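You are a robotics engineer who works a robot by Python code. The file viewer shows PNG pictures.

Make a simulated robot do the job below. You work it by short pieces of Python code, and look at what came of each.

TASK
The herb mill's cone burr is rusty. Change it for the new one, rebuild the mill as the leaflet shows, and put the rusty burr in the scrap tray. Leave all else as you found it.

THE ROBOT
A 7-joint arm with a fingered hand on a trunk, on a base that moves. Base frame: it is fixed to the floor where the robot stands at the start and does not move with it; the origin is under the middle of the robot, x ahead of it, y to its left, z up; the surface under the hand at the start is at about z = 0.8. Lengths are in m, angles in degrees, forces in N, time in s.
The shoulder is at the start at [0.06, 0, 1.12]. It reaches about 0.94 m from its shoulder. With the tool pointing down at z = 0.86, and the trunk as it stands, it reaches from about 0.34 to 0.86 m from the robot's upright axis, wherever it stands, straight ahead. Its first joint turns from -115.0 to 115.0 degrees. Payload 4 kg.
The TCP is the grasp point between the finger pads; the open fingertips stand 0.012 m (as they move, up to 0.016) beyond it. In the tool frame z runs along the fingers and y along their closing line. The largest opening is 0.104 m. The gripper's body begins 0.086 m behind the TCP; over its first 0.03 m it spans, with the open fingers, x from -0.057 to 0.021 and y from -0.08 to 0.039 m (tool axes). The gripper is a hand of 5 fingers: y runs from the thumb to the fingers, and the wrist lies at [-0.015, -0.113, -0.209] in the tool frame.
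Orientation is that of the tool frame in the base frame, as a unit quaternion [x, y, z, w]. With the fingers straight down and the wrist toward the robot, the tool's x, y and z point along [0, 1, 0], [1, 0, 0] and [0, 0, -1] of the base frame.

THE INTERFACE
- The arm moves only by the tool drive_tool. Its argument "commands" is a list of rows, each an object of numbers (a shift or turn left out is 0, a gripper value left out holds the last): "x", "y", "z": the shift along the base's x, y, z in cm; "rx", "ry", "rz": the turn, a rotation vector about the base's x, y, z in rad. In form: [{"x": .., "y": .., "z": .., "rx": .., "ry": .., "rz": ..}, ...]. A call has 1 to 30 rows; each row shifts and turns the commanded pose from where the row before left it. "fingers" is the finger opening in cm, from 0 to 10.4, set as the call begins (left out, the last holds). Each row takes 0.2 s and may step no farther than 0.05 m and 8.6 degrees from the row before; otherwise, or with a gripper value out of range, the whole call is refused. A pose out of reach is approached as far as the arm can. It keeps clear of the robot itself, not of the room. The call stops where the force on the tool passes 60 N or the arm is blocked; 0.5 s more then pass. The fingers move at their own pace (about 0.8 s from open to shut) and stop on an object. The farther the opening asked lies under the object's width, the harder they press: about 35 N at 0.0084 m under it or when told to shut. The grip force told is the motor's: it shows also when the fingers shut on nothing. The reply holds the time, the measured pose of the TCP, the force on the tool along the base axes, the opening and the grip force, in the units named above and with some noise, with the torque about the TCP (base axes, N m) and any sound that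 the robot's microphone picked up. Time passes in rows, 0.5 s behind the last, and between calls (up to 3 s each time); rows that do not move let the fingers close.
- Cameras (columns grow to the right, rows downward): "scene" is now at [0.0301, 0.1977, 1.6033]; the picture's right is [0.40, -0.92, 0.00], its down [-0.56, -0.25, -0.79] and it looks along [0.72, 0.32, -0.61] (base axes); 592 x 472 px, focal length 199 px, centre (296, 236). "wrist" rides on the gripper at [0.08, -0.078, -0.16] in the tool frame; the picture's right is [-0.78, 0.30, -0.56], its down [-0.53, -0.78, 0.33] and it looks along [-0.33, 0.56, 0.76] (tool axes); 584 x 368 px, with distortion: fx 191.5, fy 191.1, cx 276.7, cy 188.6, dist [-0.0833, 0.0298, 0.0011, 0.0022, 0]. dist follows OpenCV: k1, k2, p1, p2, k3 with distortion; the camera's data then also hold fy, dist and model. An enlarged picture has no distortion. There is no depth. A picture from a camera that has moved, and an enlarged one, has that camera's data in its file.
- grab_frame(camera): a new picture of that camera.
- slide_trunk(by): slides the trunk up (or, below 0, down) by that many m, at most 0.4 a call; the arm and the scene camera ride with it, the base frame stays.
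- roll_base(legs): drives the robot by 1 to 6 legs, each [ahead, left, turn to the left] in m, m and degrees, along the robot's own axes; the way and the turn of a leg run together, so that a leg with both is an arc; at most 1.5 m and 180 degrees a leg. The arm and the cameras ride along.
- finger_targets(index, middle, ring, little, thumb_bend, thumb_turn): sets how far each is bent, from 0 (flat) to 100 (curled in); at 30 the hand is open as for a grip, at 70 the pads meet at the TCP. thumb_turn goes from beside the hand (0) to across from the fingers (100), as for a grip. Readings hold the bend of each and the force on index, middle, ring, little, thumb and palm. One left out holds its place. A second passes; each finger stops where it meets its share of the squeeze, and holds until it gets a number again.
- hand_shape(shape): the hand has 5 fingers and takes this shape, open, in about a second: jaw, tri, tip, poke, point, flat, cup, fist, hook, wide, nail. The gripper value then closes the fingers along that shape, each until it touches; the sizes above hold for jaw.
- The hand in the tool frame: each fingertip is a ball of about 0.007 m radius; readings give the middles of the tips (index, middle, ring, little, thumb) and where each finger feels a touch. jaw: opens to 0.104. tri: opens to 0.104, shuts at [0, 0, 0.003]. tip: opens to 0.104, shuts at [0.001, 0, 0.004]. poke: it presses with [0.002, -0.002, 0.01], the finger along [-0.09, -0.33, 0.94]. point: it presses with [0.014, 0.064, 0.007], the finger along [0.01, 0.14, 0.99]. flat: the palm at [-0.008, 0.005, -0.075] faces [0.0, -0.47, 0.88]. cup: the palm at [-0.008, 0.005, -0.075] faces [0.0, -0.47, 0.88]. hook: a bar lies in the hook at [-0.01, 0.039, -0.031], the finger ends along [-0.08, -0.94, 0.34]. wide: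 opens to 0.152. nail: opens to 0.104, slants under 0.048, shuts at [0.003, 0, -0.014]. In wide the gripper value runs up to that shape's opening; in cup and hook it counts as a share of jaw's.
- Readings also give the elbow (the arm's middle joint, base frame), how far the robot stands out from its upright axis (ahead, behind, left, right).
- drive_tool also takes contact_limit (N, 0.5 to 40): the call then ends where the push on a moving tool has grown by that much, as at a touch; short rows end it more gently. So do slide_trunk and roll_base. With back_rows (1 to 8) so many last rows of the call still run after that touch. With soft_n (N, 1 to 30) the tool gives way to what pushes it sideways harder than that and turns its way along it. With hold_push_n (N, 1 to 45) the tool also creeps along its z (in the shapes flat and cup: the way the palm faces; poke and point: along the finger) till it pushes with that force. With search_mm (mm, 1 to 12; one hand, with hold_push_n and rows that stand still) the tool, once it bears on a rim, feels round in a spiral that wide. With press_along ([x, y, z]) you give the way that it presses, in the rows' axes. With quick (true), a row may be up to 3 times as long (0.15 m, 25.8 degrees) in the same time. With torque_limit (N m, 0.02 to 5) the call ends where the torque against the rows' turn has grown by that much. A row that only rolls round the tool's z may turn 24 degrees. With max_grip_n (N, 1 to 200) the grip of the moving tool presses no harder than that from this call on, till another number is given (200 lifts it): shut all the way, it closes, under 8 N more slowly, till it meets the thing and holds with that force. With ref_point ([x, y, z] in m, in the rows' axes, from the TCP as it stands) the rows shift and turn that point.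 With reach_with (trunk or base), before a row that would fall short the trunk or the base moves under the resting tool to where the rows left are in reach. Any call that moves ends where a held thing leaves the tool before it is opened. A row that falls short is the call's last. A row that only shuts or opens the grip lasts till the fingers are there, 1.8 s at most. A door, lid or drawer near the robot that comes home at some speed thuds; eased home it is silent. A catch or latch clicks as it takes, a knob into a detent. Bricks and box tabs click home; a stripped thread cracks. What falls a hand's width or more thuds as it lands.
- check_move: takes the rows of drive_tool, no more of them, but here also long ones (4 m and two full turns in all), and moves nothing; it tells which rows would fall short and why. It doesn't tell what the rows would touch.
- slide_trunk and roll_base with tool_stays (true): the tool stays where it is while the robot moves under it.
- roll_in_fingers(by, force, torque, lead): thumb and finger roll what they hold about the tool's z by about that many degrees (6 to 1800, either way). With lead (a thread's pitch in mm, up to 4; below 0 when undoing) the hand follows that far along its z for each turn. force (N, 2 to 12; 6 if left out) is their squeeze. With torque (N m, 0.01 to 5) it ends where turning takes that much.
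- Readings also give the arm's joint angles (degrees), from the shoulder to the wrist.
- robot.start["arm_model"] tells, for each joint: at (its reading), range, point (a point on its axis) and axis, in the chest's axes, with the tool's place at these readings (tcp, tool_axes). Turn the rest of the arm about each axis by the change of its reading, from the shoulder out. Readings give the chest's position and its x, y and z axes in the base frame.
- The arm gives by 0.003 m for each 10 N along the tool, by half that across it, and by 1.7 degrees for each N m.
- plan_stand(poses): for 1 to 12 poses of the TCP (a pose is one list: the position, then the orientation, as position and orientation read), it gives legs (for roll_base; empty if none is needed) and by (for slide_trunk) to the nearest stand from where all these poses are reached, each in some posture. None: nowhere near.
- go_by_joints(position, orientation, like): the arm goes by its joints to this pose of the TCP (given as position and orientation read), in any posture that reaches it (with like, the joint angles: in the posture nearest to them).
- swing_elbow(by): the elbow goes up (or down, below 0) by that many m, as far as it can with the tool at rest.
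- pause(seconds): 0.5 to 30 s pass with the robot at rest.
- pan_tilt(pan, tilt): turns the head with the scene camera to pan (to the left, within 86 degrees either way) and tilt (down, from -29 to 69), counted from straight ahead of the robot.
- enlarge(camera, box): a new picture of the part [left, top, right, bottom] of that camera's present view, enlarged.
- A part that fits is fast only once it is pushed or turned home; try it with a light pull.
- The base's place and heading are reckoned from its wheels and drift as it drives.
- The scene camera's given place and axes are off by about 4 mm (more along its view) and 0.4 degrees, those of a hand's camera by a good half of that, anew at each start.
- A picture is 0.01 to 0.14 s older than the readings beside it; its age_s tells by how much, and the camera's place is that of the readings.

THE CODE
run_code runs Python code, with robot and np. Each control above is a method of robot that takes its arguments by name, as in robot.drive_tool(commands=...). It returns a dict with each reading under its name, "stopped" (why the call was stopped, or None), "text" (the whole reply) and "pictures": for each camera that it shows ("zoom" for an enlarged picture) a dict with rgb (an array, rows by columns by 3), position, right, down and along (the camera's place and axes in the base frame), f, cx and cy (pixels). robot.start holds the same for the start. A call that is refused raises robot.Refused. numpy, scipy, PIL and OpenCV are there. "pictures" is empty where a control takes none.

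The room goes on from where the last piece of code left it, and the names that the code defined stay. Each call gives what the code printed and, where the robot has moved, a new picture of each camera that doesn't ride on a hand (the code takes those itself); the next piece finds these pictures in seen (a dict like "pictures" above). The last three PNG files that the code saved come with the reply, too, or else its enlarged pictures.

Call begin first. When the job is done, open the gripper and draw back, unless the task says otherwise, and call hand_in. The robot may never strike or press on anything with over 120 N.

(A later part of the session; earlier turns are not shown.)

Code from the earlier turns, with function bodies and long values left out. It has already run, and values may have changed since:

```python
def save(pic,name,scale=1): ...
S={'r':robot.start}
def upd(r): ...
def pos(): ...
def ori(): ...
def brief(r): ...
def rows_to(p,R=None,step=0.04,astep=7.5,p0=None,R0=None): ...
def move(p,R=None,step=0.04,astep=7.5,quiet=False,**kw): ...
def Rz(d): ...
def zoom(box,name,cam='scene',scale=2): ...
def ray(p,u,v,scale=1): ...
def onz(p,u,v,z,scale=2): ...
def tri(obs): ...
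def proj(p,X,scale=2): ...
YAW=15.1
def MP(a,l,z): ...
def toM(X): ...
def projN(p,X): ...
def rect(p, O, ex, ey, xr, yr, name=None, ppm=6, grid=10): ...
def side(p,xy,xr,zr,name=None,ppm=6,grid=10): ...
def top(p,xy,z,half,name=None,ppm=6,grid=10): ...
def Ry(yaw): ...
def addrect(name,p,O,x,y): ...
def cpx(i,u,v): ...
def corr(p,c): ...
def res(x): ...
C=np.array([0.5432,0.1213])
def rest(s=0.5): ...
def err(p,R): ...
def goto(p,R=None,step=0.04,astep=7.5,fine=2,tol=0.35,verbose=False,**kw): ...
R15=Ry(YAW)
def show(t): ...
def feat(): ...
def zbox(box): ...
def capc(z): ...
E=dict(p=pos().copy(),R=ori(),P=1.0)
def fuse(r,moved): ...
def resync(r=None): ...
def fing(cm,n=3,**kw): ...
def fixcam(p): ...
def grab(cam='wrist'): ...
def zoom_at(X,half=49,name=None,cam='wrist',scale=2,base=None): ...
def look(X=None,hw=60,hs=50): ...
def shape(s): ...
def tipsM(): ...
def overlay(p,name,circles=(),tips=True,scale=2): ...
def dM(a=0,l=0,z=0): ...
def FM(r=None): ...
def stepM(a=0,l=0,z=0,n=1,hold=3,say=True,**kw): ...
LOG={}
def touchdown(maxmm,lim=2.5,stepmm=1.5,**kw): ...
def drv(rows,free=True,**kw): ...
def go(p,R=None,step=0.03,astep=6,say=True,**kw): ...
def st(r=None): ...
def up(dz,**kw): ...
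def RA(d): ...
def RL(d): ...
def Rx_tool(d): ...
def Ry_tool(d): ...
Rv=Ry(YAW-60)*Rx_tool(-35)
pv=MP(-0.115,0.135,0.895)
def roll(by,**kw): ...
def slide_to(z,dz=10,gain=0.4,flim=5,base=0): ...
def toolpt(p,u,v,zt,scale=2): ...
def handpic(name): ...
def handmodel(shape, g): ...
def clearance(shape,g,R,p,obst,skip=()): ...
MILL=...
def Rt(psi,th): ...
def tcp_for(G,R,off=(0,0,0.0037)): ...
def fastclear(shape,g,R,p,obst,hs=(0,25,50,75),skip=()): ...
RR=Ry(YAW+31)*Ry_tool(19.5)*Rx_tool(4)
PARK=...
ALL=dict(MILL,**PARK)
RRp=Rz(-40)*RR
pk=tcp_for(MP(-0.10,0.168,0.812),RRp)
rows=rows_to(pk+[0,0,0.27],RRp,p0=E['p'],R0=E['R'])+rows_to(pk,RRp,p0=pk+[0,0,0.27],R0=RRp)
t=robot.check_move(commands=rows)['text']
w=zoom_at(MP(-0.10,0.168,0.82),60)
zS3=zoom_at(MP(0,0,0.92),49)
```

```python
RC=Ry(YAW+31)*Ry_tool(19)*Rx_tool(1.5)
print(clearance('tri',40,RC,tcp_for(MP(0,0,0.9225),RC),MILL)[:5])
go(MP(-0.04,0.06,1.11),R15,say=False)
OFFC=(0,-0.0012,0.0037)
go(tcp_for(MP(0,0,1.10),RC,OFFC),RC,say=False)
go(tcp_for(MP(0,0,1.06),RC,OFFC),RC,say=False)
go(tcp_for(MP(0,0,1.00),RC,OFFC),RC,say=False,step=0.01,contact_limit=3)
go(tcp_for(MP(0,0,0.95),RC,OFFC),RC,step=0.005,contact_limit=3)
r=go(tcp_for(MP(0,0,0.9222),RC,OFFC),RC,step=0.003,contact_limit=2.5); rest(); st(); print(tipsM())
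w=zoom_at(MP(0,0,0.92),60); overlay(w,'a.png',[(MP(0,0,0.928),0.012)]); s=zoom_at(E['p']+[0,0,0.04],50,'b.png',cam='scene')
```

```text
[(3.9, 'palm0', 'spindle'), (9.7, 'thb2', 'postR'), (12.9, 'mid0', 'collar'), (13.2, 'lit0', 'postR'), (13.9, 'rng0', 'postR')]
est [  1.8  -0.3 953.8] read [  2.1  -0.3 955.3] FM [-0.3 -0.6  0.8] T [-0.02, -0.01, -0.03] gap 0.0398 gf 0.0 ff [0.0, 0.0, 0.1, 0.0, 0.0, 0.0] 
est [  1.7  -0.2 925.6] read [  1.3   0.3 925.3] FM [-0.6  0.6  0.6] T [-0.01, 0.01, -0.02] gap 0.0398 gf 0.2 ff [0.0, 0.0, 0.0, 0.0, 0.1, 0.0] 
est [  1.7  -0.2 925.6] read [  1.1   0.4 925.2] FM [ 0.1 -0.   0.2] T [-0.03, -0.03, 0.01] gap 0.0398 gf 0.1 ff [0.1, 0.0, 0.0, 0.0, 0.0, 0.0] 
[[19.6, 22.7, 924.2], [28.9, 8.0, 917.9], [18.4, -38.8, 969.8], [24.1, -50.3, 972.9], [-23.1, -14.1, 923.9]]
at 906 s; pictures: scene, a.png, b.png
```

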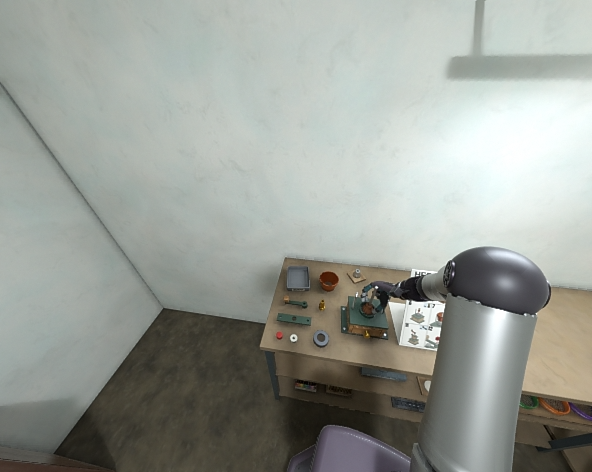

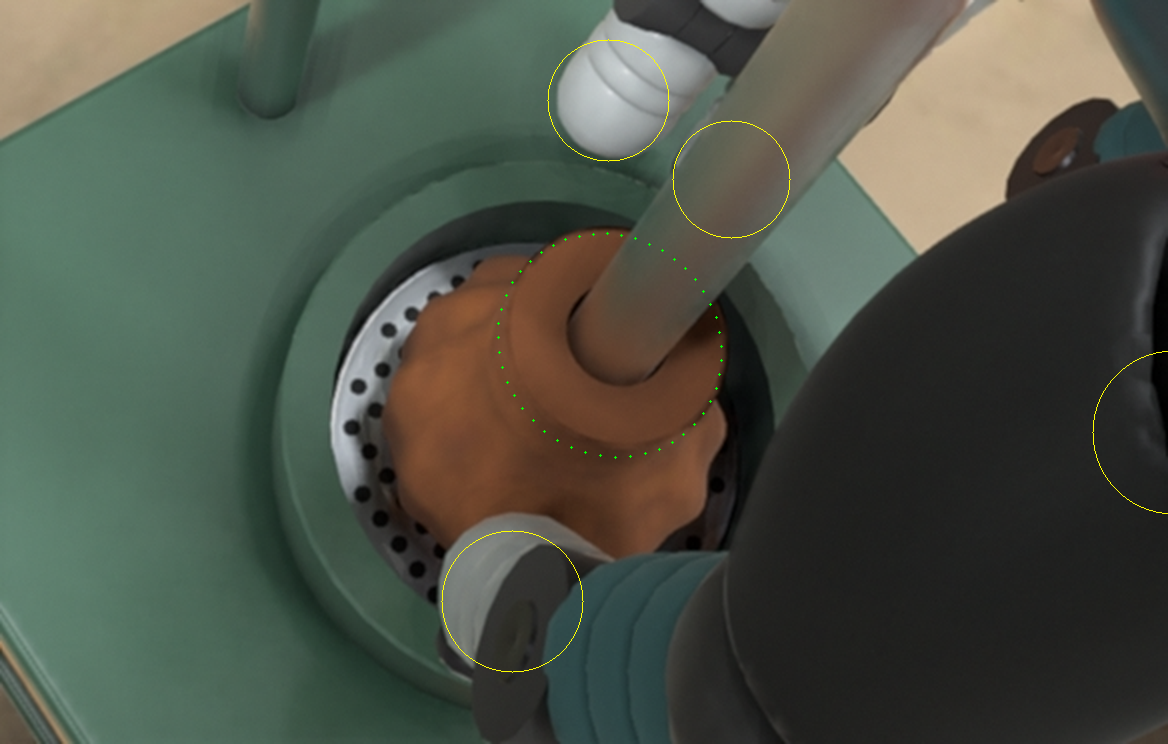

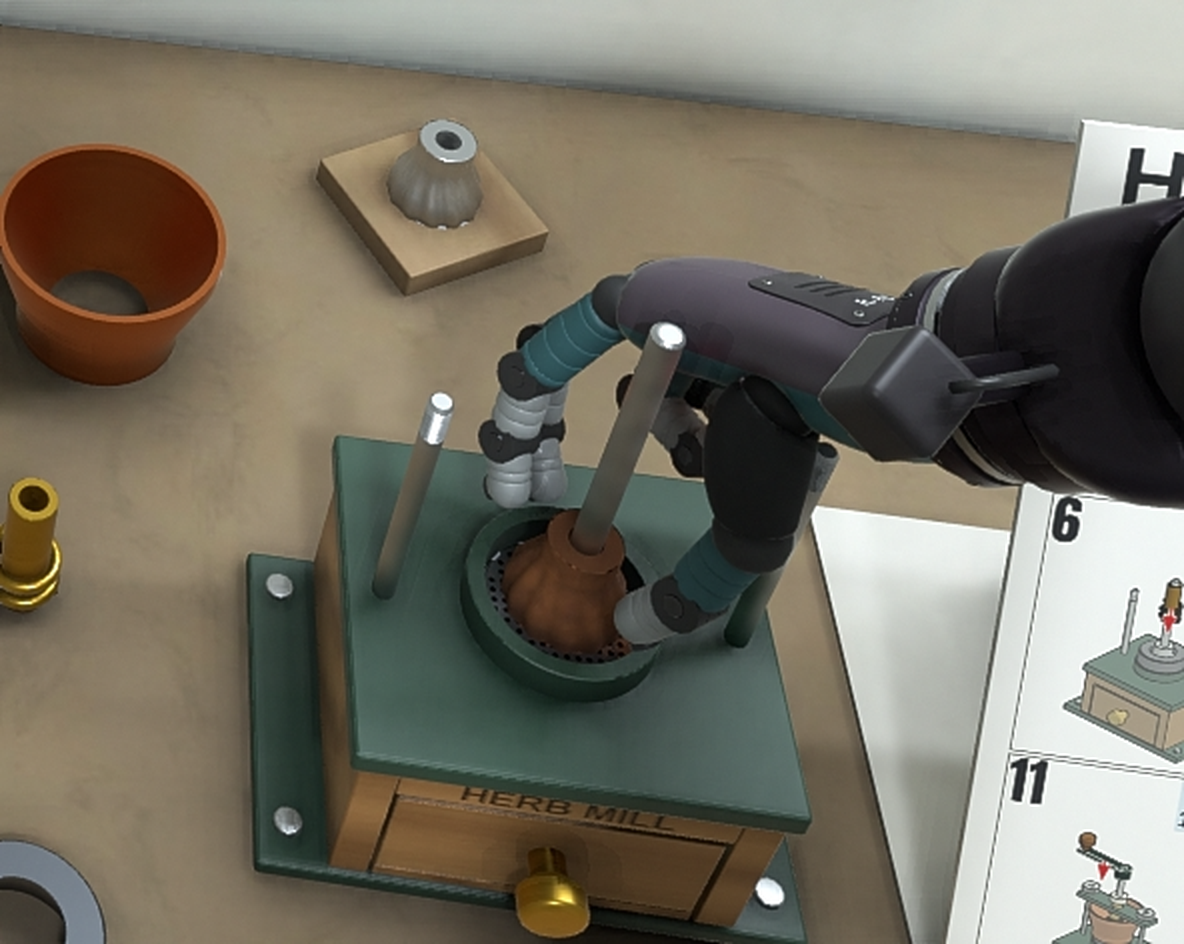

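```python
stepM(z=0.7,a=0.3)
r=fing(0,7,max_grip_n=12); st(); print(tipsM(),r.get('touch'))
w0=zoom_at(MP(0,0,0.92),60,'c.png')
LOG['cone_take']=dict(p=E['p'].copy(),pic=w0)
for dz in [1,2,3,4]:
    r=stepM(z=dz,n=2)
    if abs(FM()[2])>6: break
w=zoom_at(E['p'],60,'a.png'); s=zoom_at(E['p']+[0,0,0.02],45,'b.png',cam='scene')
```

```text
est [  2.   -0.2 926.3] read [  1.1  -1.3 927. ] FM [0.1 0.1 0. ] T [0.07, 0.01, -0.01] gap 0.0398 ff [0.0, 0.1, 0.0, 0.1, 0.0, 0.0]  []
est [  2.   -0.2 926.3] read [  1.4  -1.4 927. ] FM [0.3 0.2 0.3] T [0.02, -0.07, 0.02] gap 0.0162 gf 8.4 ff [3.4, 5.7, 0.0, 0.0, 7.4, 0.0] 
[[7.1, 14.1, 925.4], [17.4, 1.5, 919.6], [20.2, -40.5, 978.3], [26.7, -50.8, 979.6], [-13.7, -8.6, 924.6]] [[0.0054, 0.008, 0.0035], [-0.0058, 0.0101, 0.0081], None, None, [0.0, -0.0128, 0.0022]]
est [  2.   -0.2 927.3] read [  2.4  -0.  927.8] FM [ 0.5  0.1 -1.6] T [0.02, -0.02, -0.02] gap 0.0161 ff [2.9, 5.0, 0.0, 0.1, 7.5, 0.1]  []
est [  2.   -0.2 929.3] read [  0.9   0.2 928.5] FM [ 0.8 -0.3 -1.7] T [0.01, -0.01, -0.01] gap 0.0161 ff [3.1, 5.3, 0.0, 0.0, 7.6, 0.0]  []
est [  2.   -0.2 932.3] read [  2.6   0.7 932.1] FM [ 0.4 -0.2 -1.3] T [-0.01, 0.0, 0.04] gap 0.0162 ff [3.3, 5.3, 0.1, 0.0, 7.1, 0.1]  []
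est [  2.   -0.2 936.3] read [  2.8  -0.9 937.2] FM [ 0.6  0.  -1.7] T [0.03, -0.02, 0.0] gap 0.0157 ff [3.7, 7.0, 0.0, 0.0, 10.3, 0.0]  []
at 914 s; pictures: scene, c.png, a.png, b.png
```

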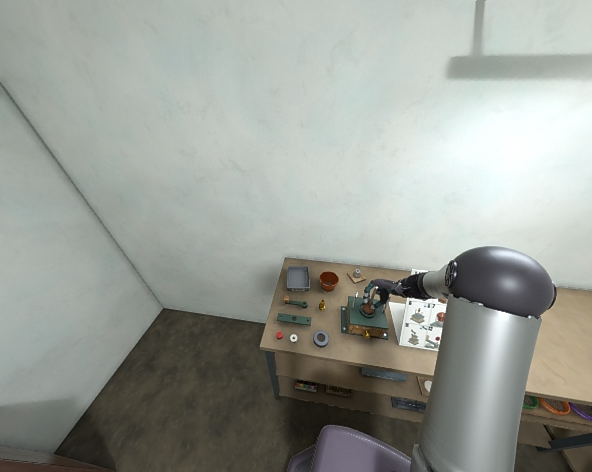

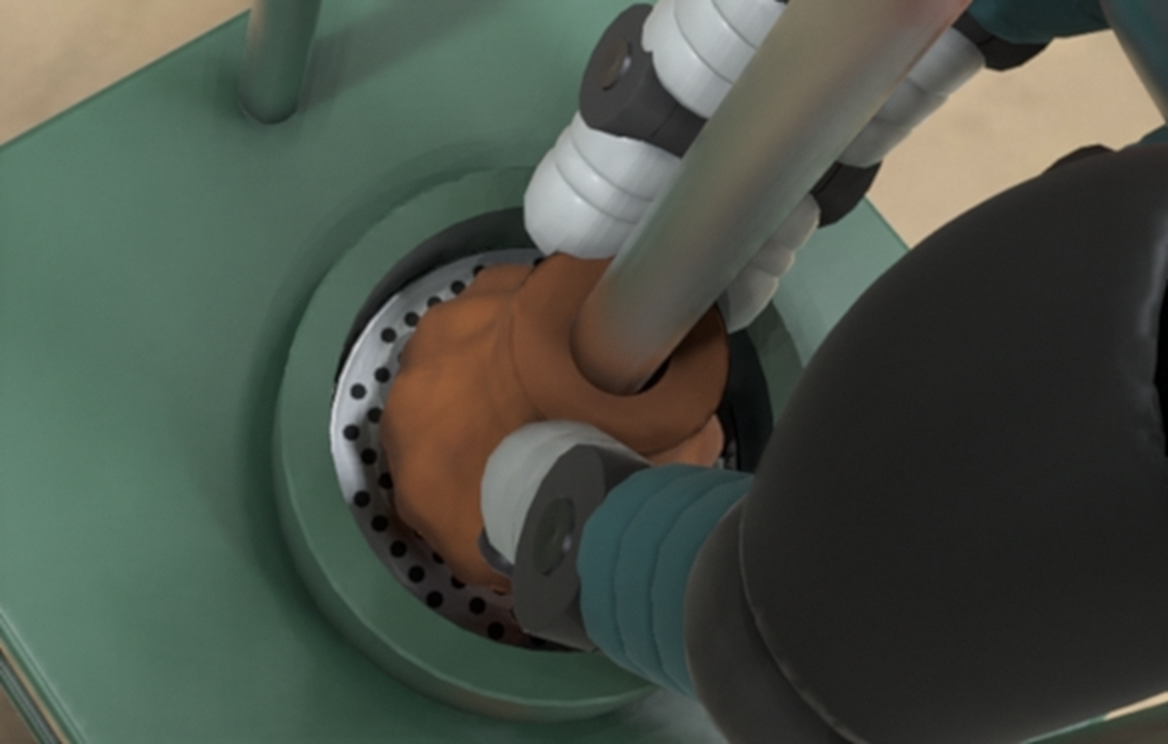

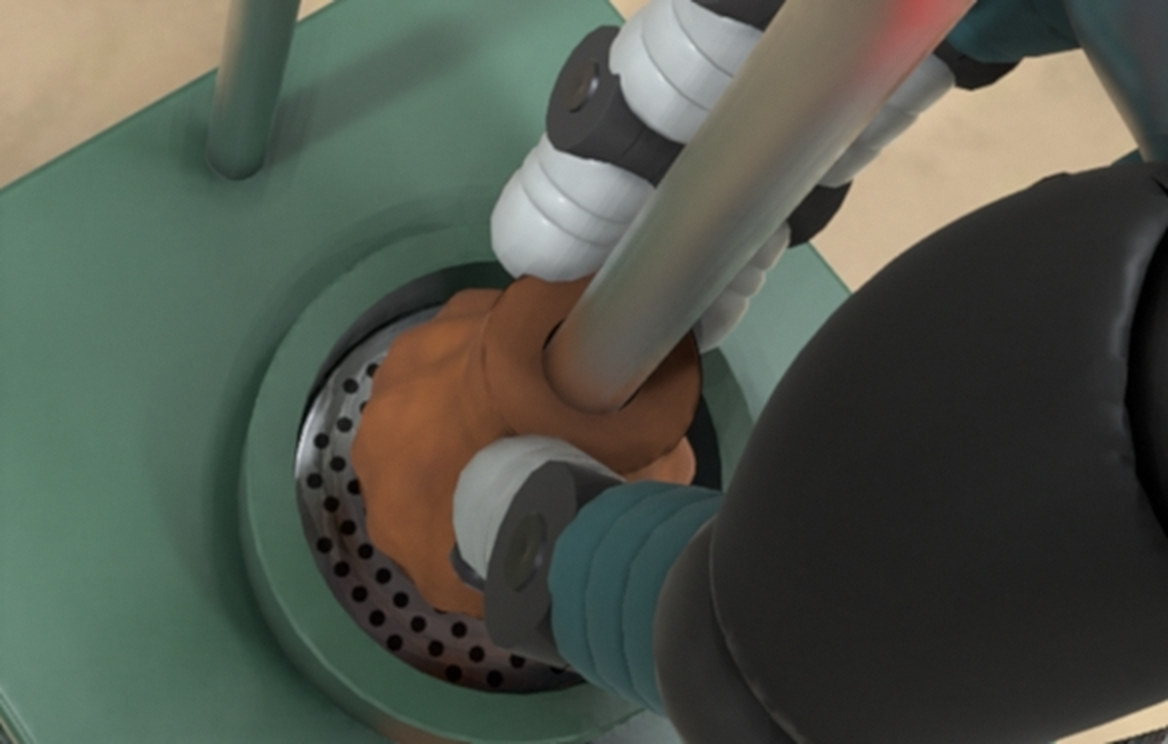

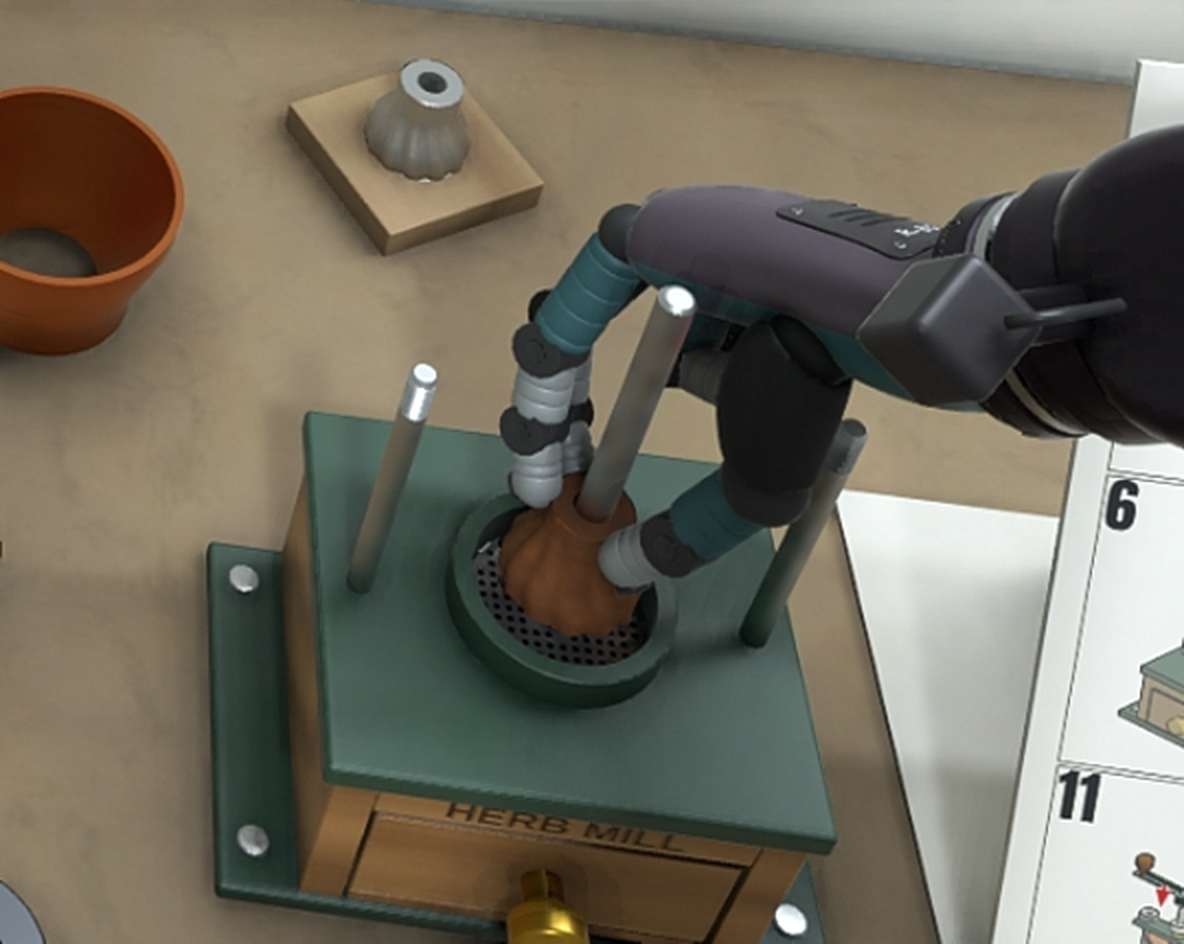

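```python
r=fing(0,3,max_grip_n=15); st()
def handzoom(half=49,off=(0,0,0.008)):
    # fixed window around the fingertips
    b=grab(); return zoom_at(b['tcp']+b['Rtool'].apply(off),half,base=b)
h0=handzoom()
ok=slide_to(1.045,dz=15,base=-1.3)
h1=handzoom()
save(h0,'c.png',2); save(h1,'a.png',2); print(S['r']['touch'])
s=zoom_at(E['p'],40,'b.png',cam='scene')
```

```text
est [  2.   -0.2 936.3] read [  2.7  -0.8 937.4] FM [ 0.   0.5 -1.1] T [0.03, -0.04, -0.03] gap 0.0148 gf 14.4 ff [5.1, 8.3, 0.1, 0.0, 12.8, 0.0] 
est [  2.   -0.  951.3] read [  1.6  -0.  951.9] FM [ 0.8  0.1 -1.8] T [0.03, -0.06, -0.02] gap 0.0149 ff [5.4, 9.7, 0.0, 0.0, 13.7, 0.0]  []
est [  2.3  -0.  966.3] read [  1.1  -0.1 965.6] FM [-1.1  1.  -2. ] T [0.03, -0.02, 0.02] gap 0.0151 ff [5.2, 8.3, 0.0, 0.0, 14.1, 0.0]  []
est [  1.8   0.4 981.3] read [  1.5   1.3 980.8] FM [-0.3 -0.3 -1.9] T [0.01, -0.04, 0.02] gap 0.0149 ff [5.3, 8.8, 0.0, 0.0, 12.9, 0.0]  []
est [  1.8   0.4 996.3] read [  1.4   1.1 996. ] FM [-1.8  0.5 -1.9] T [0.02, -0.04, 0.02] gap 0.0149 ff [5.1, 7.9, 0.0, 0.0, 13.7, 0.1]  []
est [   1.1    0.4 1011.3] read [   2.    -0.3 1011.9] FM [ 0.1 -0.2 -1.9] T [-0.02, -0.03, -0.04] gap 0.0149 ff [4.6, 9.3, 0.0, 0.0, 12.7, 0.1]  []
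est [   1.1    0.4 1026.3] read [   2.     0.3 1026. ] FM [ 1.6  0.3 -1.8] T [0.03, -0.04, 0.0] gap 0.0149 ff [4.6, 9.9, 0.0, 0.0, 12.4, 0.0]  []
est [   1.7    0.4 1041.3] read [   1.9   -0.8 1041.3] FM [ 1.2  0.9 -2.2] T [0.02, -0.06, -0.01] gap 0.0149 ff [4.7, 9.8, 0.1, 0.0, 12.2, 0.0]  []
est [   2.2    0.7 1045. ] read [   0.8    0.6 1045.4] FM [ 0.3 -0.2 -1.4] T [0.03, -0.01, 0.04] gap 0.0149 ff [4.5, 8.9, 0.1, 0.0, 12.5, 0.1]  []
[[0.0048, 0.0075, 0.0032], [-0.008, 0.0087, 0.0049], None, None, [-0.0006, -0.0129, 0.0033]]
at 927 s; pictures: scene, c.png, a.png, b.png
```

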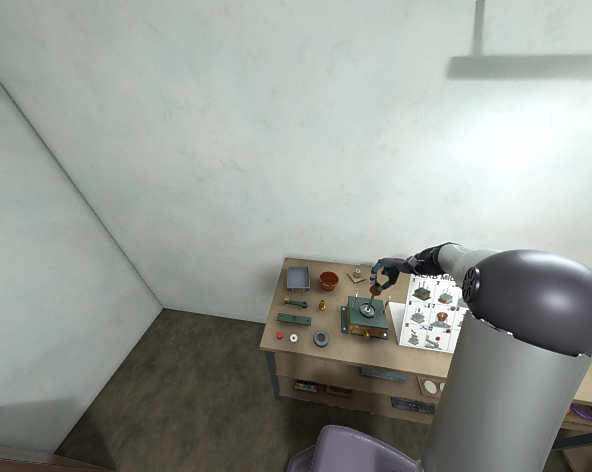

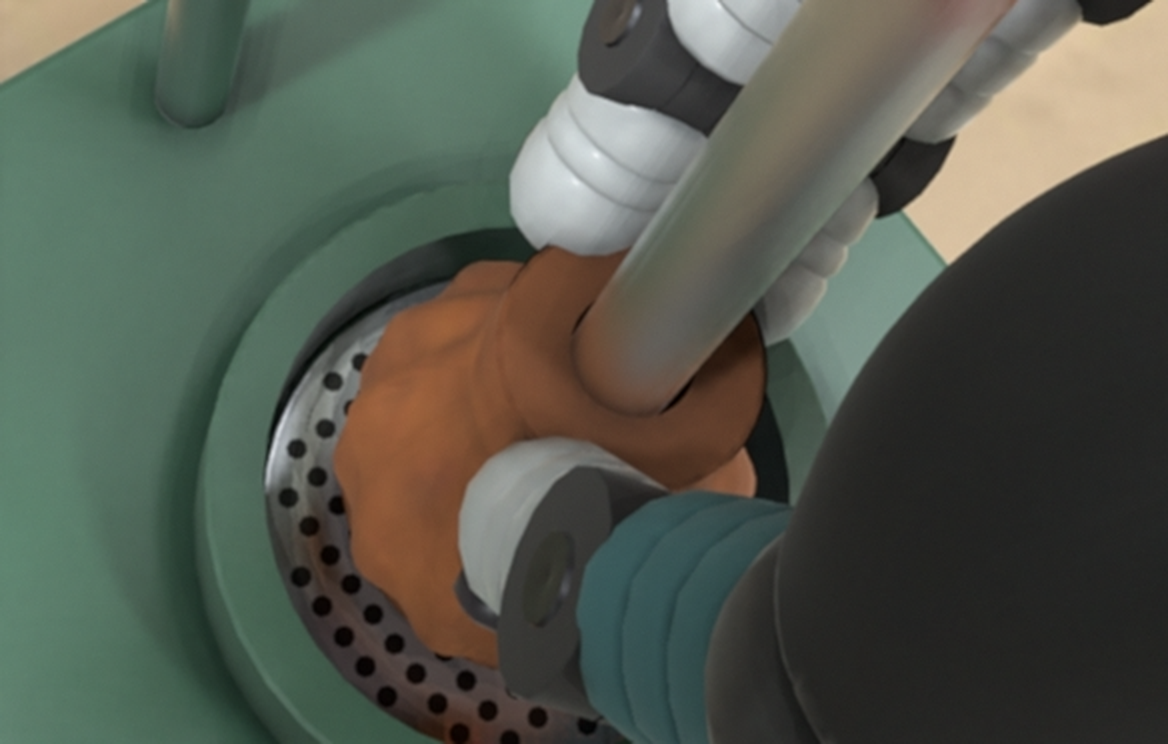

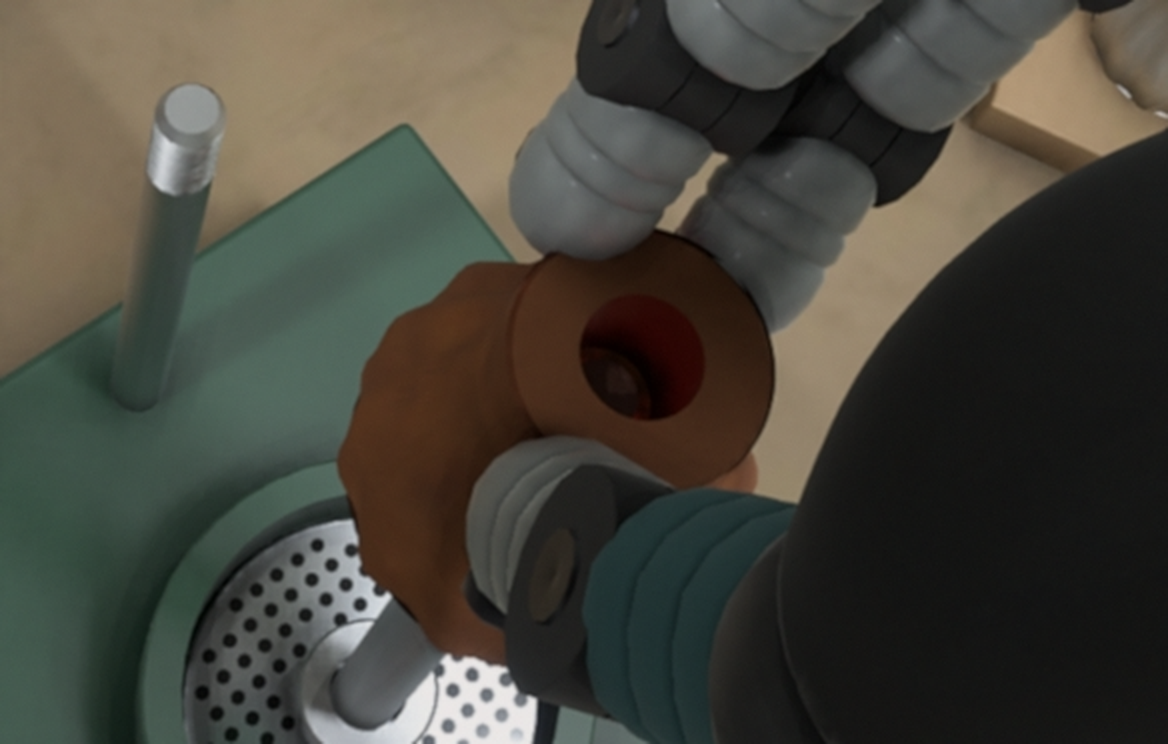

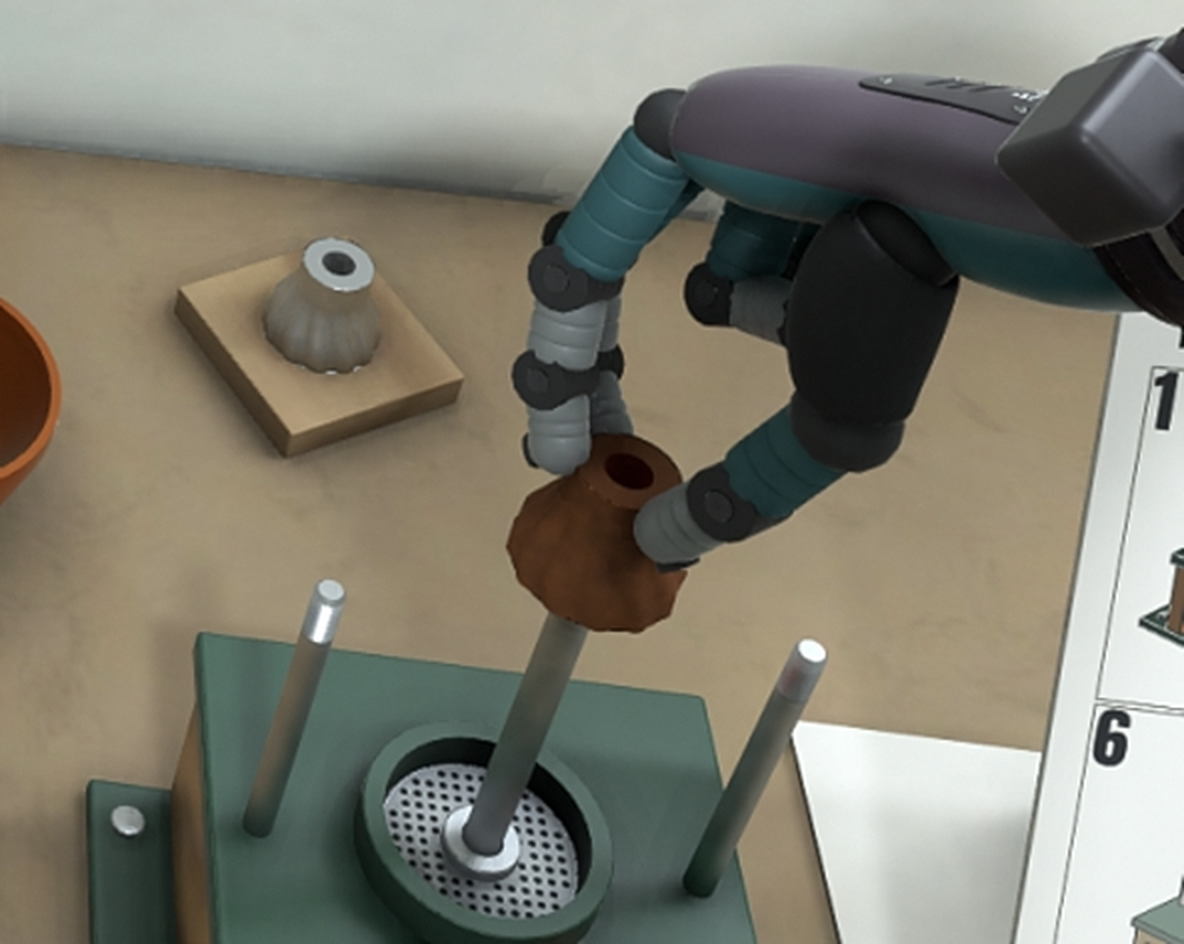

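```python
ok=slide_to(0.935,dz=20,base=-1.3)
r=touchdown(12,lim=3,stepmm=1); rest(); st()
fing(4.0,4)
go(tcp_for(MP(0,0,1.07),RC,OFFC),RC,step=0.008,contact_limit=3)
shape('tip'); fing(3.8,2)
RC2=Ry(YAW+31)*Ry_tool(20)*Rx_tool(-1.5)
OFF2=(0,-0.0005,0.0035)
print(clearance('tip',38,RC2,tcp_for(MP(0,0,0.9225),RC2,OFF2),MILL)[:5])
go(tcp_for(MP(0,0,1.06),RC2,OFF2),RC2,say=False)
go(tcp_for(MP(0,0,1.00),RC2,OFF2),RC2,say=False,step=0.01,contact_limit=3)
go(tcp_for(MP(0,0,0.95),RC2,OFF2),RC2,step=0.005,contact_limit=3)
r=go(tcp_for(MP(0,0,0.9222),RC2,OFF2),RC2,step=0.003,contact_limit=2.5); rest(); st(); print(tipsM())
w=zoom_at(MP(0,0,0.92),60); overlay(w,'a.png',[(MP(0,0,0.9285),0.012)])
```

```text
est [   2.2    0.7 1025. ] read [   2.6    1.4 1026.3] FM [-1.5 -0.5 -0.6] T [0.01, -0.01, 0.02] gap 0.015 ff [4.6, 8.0, 0.0, 0.0, 14.0, 0.0]  []
est [   1.6    0.7 1005. ] read [   2.6    2.  1003.6] FM [-1.2  0.6 -0.9] T [-0.02, -0.03, 0.01] gap 0.0146 ff [4.5, 8.6, 0.0, 0.1, 13.1, 0.0]  []
est [  1.2   1.  985. ] read [  1.4   1.  983.7] FM [ 1.  -0.5 -1. ] T [0.01, -0.03, -0.05] gap 0.015 ff [4.3, 10.2, 0.1, 0.0, 13.2, 0.0]  []
est [  1.6   0.8 965. ] read [  2.2   1.1 963.9] FM [ 1.3  0.3 -1.2] T [0.01, -0.1, 0.02] gap 0.0155 ff [5.0, 10.5, 0.0, 0.0, 13.4, 0.1]  []
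est [  2.1   0.8 945. ] read [  2.1   1.  946.8] FM [-1.8  0.4 -0.1] T [0.03, -0.04, -0.02] gap 0.0153 ff [4.9, 8.5, 0.1, 0.1, 13.7, 0.0]  []
est [  1.4   0.8 935. ] read [  1.9   0.4 936. ] FM [-0.3  1.7  0. ] T [0.03, -0.06, -0.02] gap 0.0153 ff [5.0, 9.7, 0.0, 0.0, 13.3, 0.1]  []
est [  1.4   0.8 928.9] read [  1.2   0.8 928.9] FM [1.4 1.8 0.1] T [0.06, -0.08, -0.03] gap 0.0162 gf 14.5 ff [4.5, 10.4, 0.0, 0.1, 12.9, 0.0] ['stopped in row 11: the force on the tool changed by as much as was asked; the commanded pose now lies on the r']
est [  1.4   0.8 928.9] read [  1.1   0.7 928.9] FM [1.  1.8 0.5] T [0.07, -0.05, 0.01] gap 0.0162 gf 15.4 ff [4.6, 10.5, 0.0, 0.0, 12.8, 0.1] 
est [   1.8   -1.1 1072.7] read [   1.8   -2.1 1071.7] FM [0.3 0.  0.4] T [0.0, 0.02, -0.01] gap 0.0415 gf 0.0 ff [0.0, 0.0, 0.0, 0.0, 0.0, 0.0] 
[(5.1, 'palm0', 'spindle'), (7.6, 'mid1', 'spindle'), (8.3, 'mid0', 'spindle'), (9.0, 'thb2', 'postR'), (10.7, 'lit0', 'postR')]
est [  0.6  -0.7 952.8] read [ -0.6  -0.4 951.3] FM [-0.  -0.5  0.2] T [0.01, 0.01, 0.0] gap 0.0388 gf 0.1 ff [0.0, 0.0, 0.0, 0.1, 0.0, 0.0] 
est [  0.9  -0.8 925.2] read [  0.6  -0.9 923.9] FM [ 0.3  0.  -0.3] T [0.03, 0.0, -0.01] gap 0.0388 gf 0.0 ff [0.1, 0.0, 0.0, 0.0, 0.0, 0.1] 
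est [  0.9  -0.8 925.2] read [  0.5  -1.  923.8] FM [-0.  -0.3  0. ] T [0.02, -0.04, -0.03] gap 0.0388 gf 0.0 ff [0.0, 0.0, 0.0, 0.1, 0.1, 0.1] 
[[22.9, 13.9, 921.7], [9.4, -23.8, 966.9], [15.2, -40.9, 968.4], [20.5, -54.2, 970.0], [-22.9, -14.4, 921.4]]
at 959 s; pictures: scene, a.png
```

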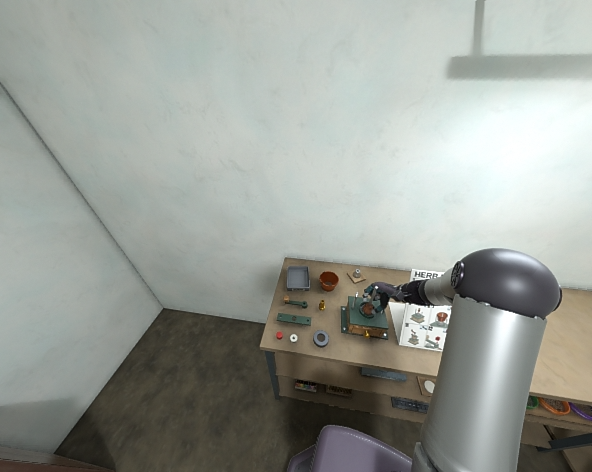

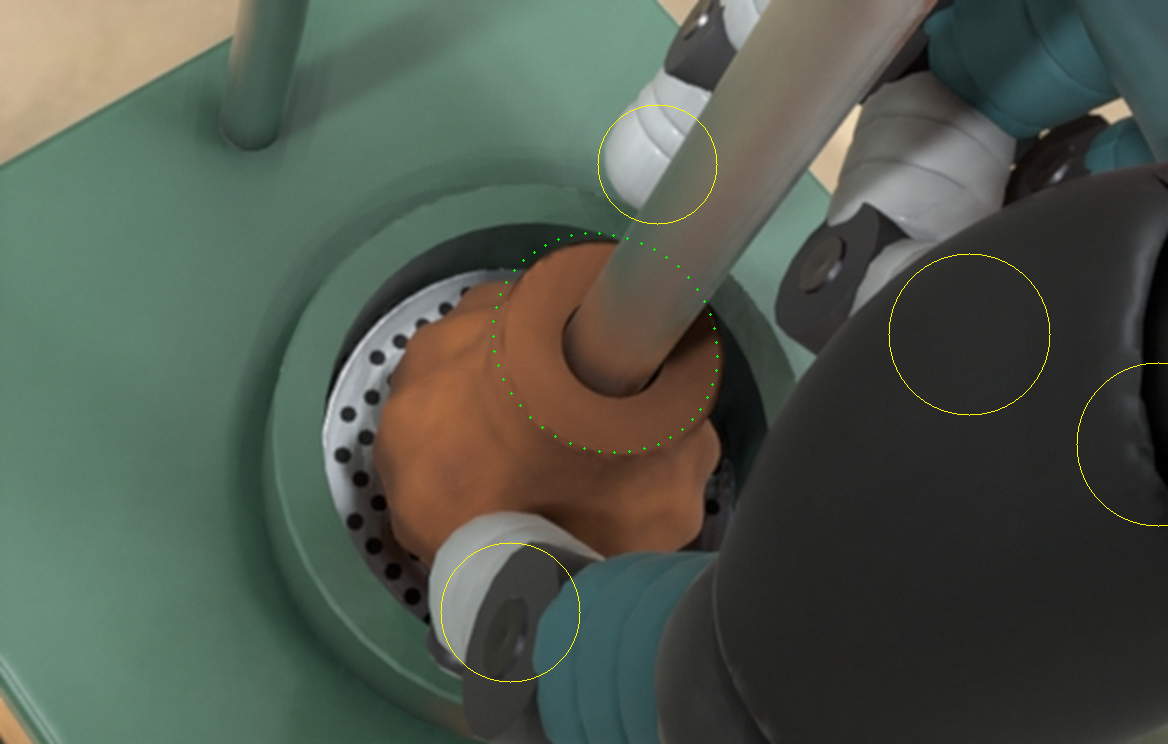

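```python
stepM(a=0.25,l=-0.4,z=0.3)
r=fing(0,7,max_grip_n=14); st(); print(tipsM(),r.get('touch'))
h0=handzoom(); LOG['cone_take']=dict(p=E['p'].copy(),pic=h0)
stepM(z=3,n=2); stepM(z=6,n=2)
ok=slide_to(1.045,dz=15,base=-1.3)
h1=handzoom()
save(h0,'c.png',2); save(h1,'a.png',2); print(S['r']['touch'])
s=zoom_at(E['p'],40,'b.png',cam='scene')
```

```text
est [  1.1  -1.2 925.5] read [  0.5  -1.  923.9] FM [ 0.5  0.1 -0.2] T [-0.01, 0.0, 0.03] gap 0.0388 ff [0.0, 0.0, 0.1, 0.0, 0.1, 0.1]  []
est [  1.1  -1.2 925.5] read [  0.5  -1.  923.6] FM [-0.1  0.  -0.1] T [0.0, 0.01, 0.01] gap 0.0189 gf 13.6 ff [13.3, 0.1, 0.0, 0.0, 13.5, 0.0] 
[[13.2, 8.4, 922.7], [12.2, -27.2, 976.6], [19.1, -44.0, 977.7], [24.3, -55.7, 978.9], [-13.4, -8.6, 922.3]] [[0.0017, 0.0113, 0.0041], None, None, None, [0.0001, -0.0102, 0.0028]]
est [  1.1  -1.2 928.5] read [  1.   -0.8 927.8] FM [-0.3 -0.  -1.7] T [-0.03, -0.04, 0.02] gap 0.019 ff [13.1, 0.0, 0.1, 0.0, 13.7, 0.0]  []
est [  1.1  -1.2 934.5] read [ -0.7  -2.5 934.2] FM [ 0.1  0.2 -1.4] T [-0.03, 0.0, 0.0] gap 0.0176 ff [11.7, 0.1, 0.1, 0.0, 11.7, 0.0]  []
est [  1.1  -1.2 949.5] read [  0.5   0.3 948.6] FM [-0.3  0.2 -1.7] T [0.01, -0.02, 0.0] gap 0.0172 ff [12.2, 0.1, 0.0, 0.0, 12.2, 0.0]  []
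est [  1.1  -1.2 964.5] read [ -0.2  -2.  964.1] FM [-0.2  0.1 -1.5] T [0.02, 0.01, 0.01] gap 0.0171 ff [12.3, 0.0, 0.1, 0.0, 12.3, 0.0]  []
est [  1.1  -1.2 979.5] read [  0.7  -2.1 979.6] FM [-1.6  0.7 -1.6] T [-0.01, -0.02, 0.01] gap 0.0173 ff [11.5, 0.0, 0.1, 0.1, 12.5, 0.0]  []
est [  0.5  -1.  994.5] read [ -1.   -1.1 994.6] FM [ 0.5  0.8 -1. ] T [-0.01, -0.02, 0.05] gap 0.0173 ff [12.8, 0.0, 0.0, 0.1, 12.1, 0.0]  []
est [   0.5   -0.6 1009.5] read [   0.5   -1.1 1009.4] FM [-0.1  0.7 -1.7] T [0.0, 0.0, -0.03] gap 0.0182 ff [13.1, 0.1, 0.0, 0.1, 12.7, 0.0]  []
est [   0.5   -0.4 1024.5] read [   0.8   -0.5 1024.4] FM [-0.3 -0.3 -1.3] T [0.0, 0.03, 0.0] gap 0.0182 ff [12.2, 0.1, 0.0, 0.0, 13.0, 0.1]  []
est [   0.5   -0.4 1039.5] read [  -0.9   -0.1 1039.1] FM [ 0.1 -0.1 -1.6] T [-0.01, -0.02, 0.01] gap 0.0181 ff [12.7, 0.0, 0.1, 0.0, 12.7, 0.0]  []
est [   0.5   -0.4 1045. ] read [   0.7   -0.7 1044.3] FM [-0.1  0.3 -1.6] T [-0.01, 0.02, -0.02] gap 0.0178 ff [12.1, 0.0, 0.0, 0.0, 12.2, 0.0]  []
[[-0.0004, 0.0109, 0.0037], None, None, None, [0.0001, -0.0112, 0.0024]]
at 977 s; pictures: scene, c.png, a.png, b.png
```

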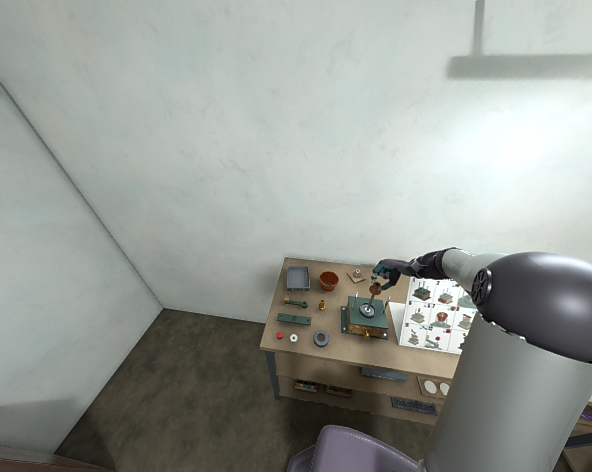

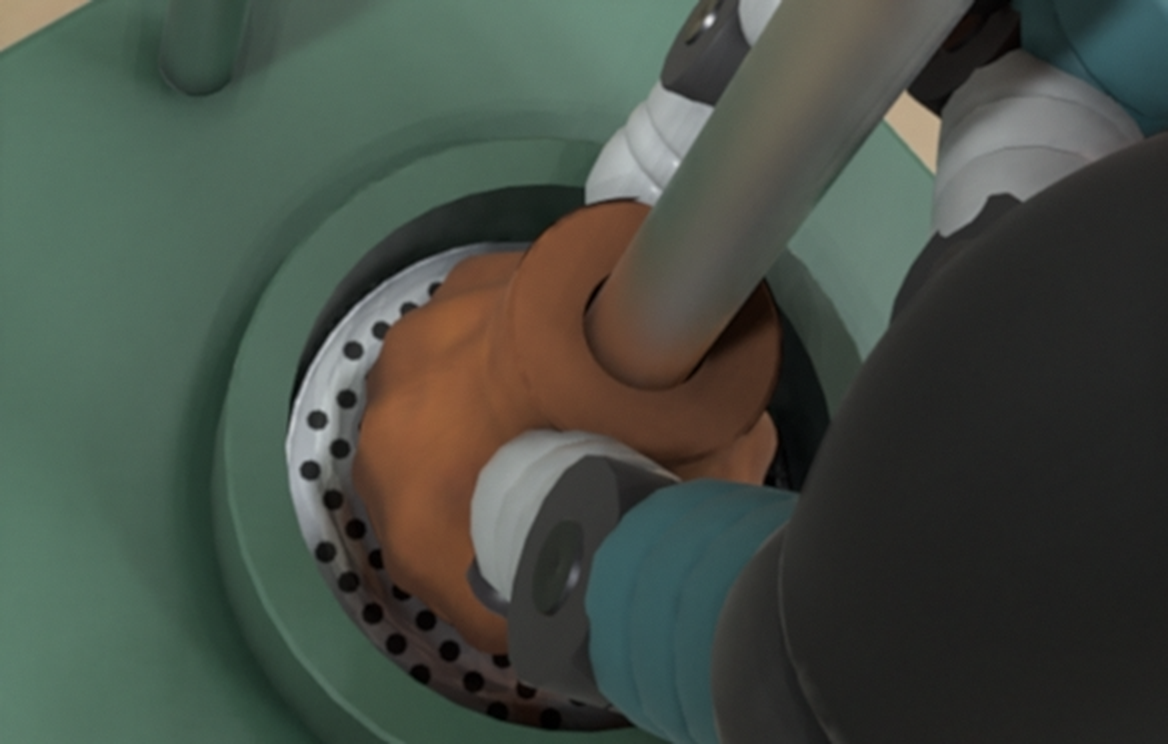

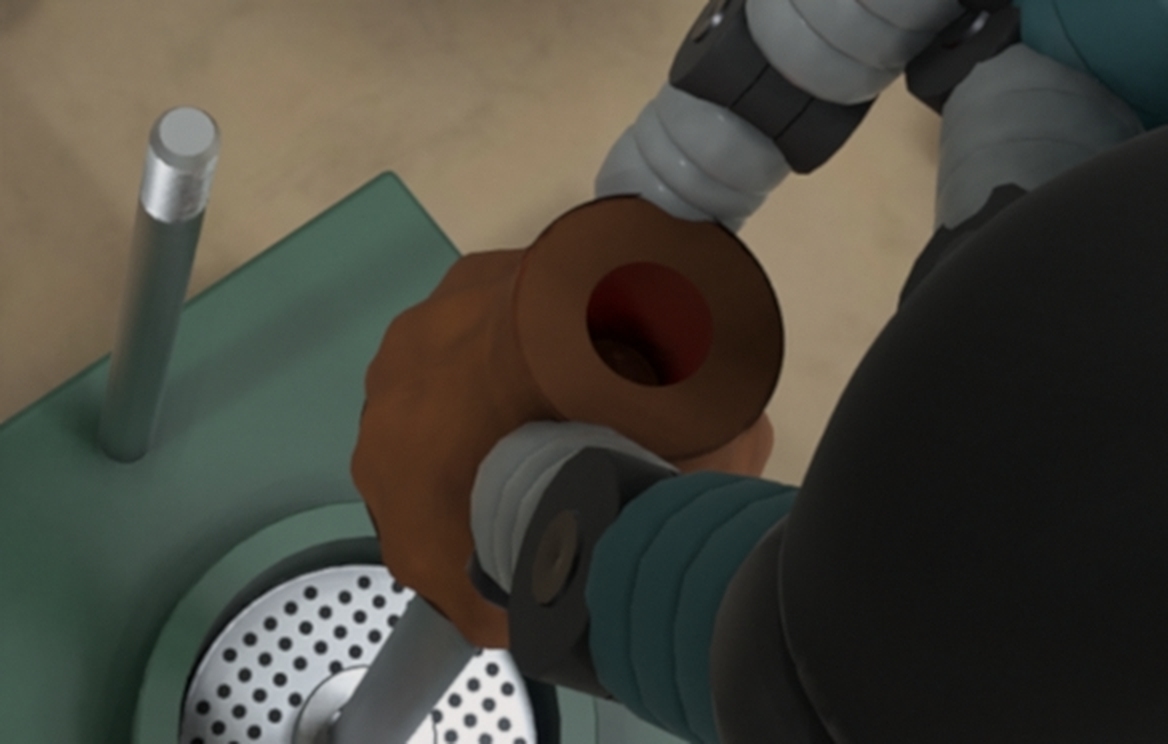

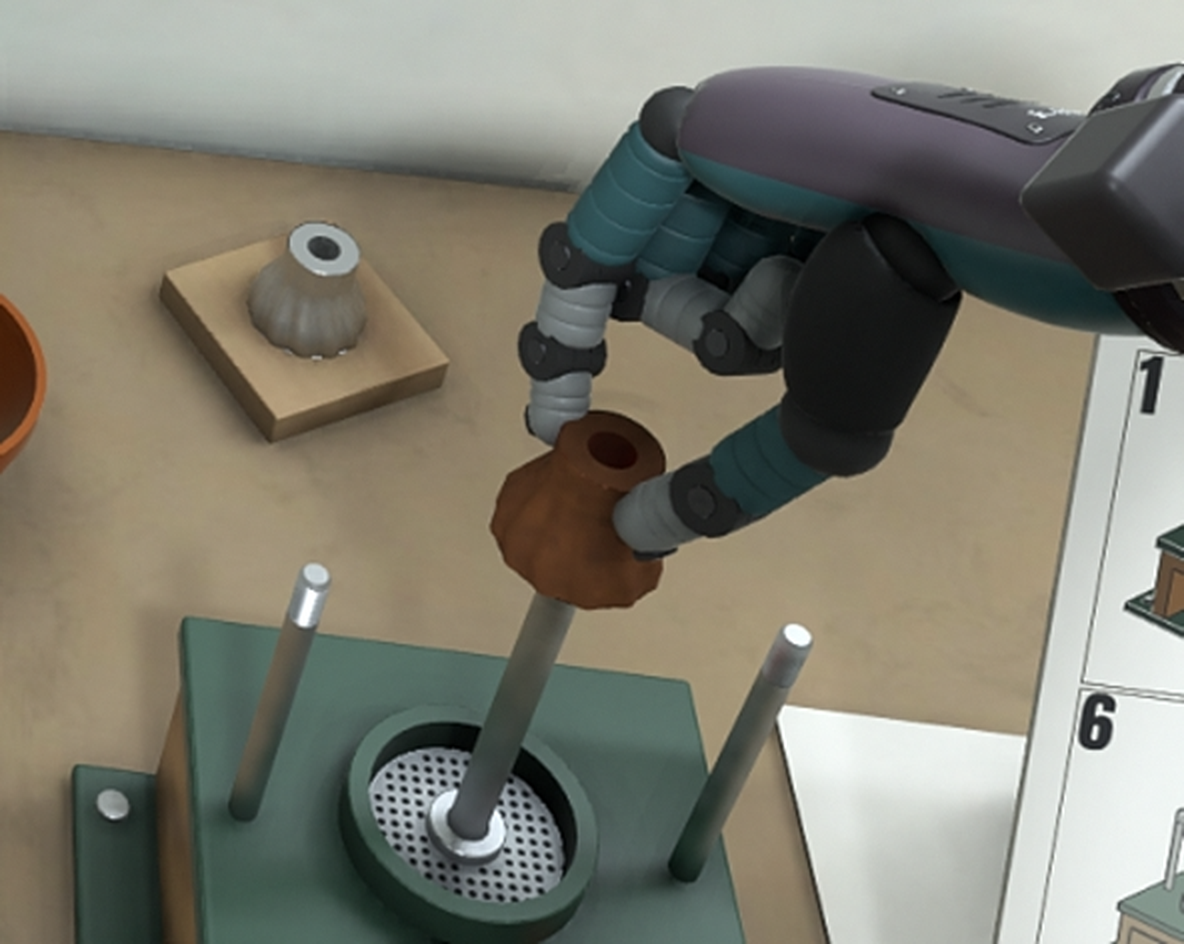

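```python
LOG['cone_top']=dict(p=E['p'].copy(),pic=h1)
slide_to(1.085,dz=14,base=-1.3)
h2=handzoom(); LOG['cone_free']=dict(p=E['p'].copy(),pic=h2); save(h2,'c.png',2)
ALL['ring']=('cyl',-100,168,30,800,824)
RT=Rz(-15)*RC2
pt=tcp_for(MP(0.178,0.305,0.832),RT,OFF2)
print(fastclear('tip',40,RT,pt,{k:v for k,v in ALL.items() if k not in('tray',)},hs=(0,30,60,120)))
rows=rows_to(pt+[0,0,0.25],RT,p0=E['p'],R0=E['R'])+rows_to(pt,RT,p0=pt+[0,0,0.25],R0=RT)
t=robot.check_move(commands=rows)['text']; print(t)
if t.startswith('every row'):
    go(pt+[0,0,0.25],RT,step=0.015,astep=3)
    go(pt+[0,0,0.07],step=0.015)
    w=zoom_at(MP(0.178,0.305,0.82),130); top(w,MP(0.178,0.305,0),0.83,100,'a.png',ppm=5,grid=10)
    s=zoom_at(E['p'],50,'b.png',cam='scene')
```

```text
est [   0.5   -0.4 1059. ] read [   0.6   -1.  1059.4] FM [ 0.1 -0.1 -1.4] T [-0.01, -0.02, 0.04] gap 0.0178 ff [12.3, 0.0, 0.0, 0.0, 12.3, 0.0]  []
est [   0.5   -0.4 1073. ] read [   0.2   -0.4 1072.6] FM [ 0.3 -0.2 -1.2] T [-0.02, 0.0, -0.02] gap 0.0178 ff [12.3, 0.1, 0.1, 0.1, 12.4, 0.1]  []
est [   0.5   -0.4 1085. ] read [   1.9   -0.4 1083.5] FM [ 0.1  0.1 -1. ] T [-0.02, 0.0, -0.02] gap 0.0178 ff [12.3, 0.0, 0.0, 0.1, 12.2, 0.0]  []
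(23.3, 'thb0', 'bench', 0)
every row is in reach
fingertips at the last pose, as now bent (base frame): [[0.648, 0.47, 0.832], [0.647, 0.435, 0.886], [0.655, 0.419, 0.888], [0.66, 0.407, 0.889], [0.622, 0.454, 0.832]]
est [ 179.3  304.3 1085.4] read [ 180.3  304.8 1085.6] FM [ 0.1  0.2 -1.5] T [0.02, 0.02, 0.0] gap 0.0177 gf 14.1 ff [12.3, 0.1, 0.0, 0.0, 12.3, 0.1] 
est [179.1 304.8 904.8] read [179.8 306.6 903.7] FM [-0.4  0.1 -1.4] T [0.02, 0.01, 0.01] gap 0.0176 gf 13.8 ff [12.2, 0.0, 0.0, 0.0, 12.1, 0.0]
at 990 s; pictures: scene, c.png, a.png, b.png
```

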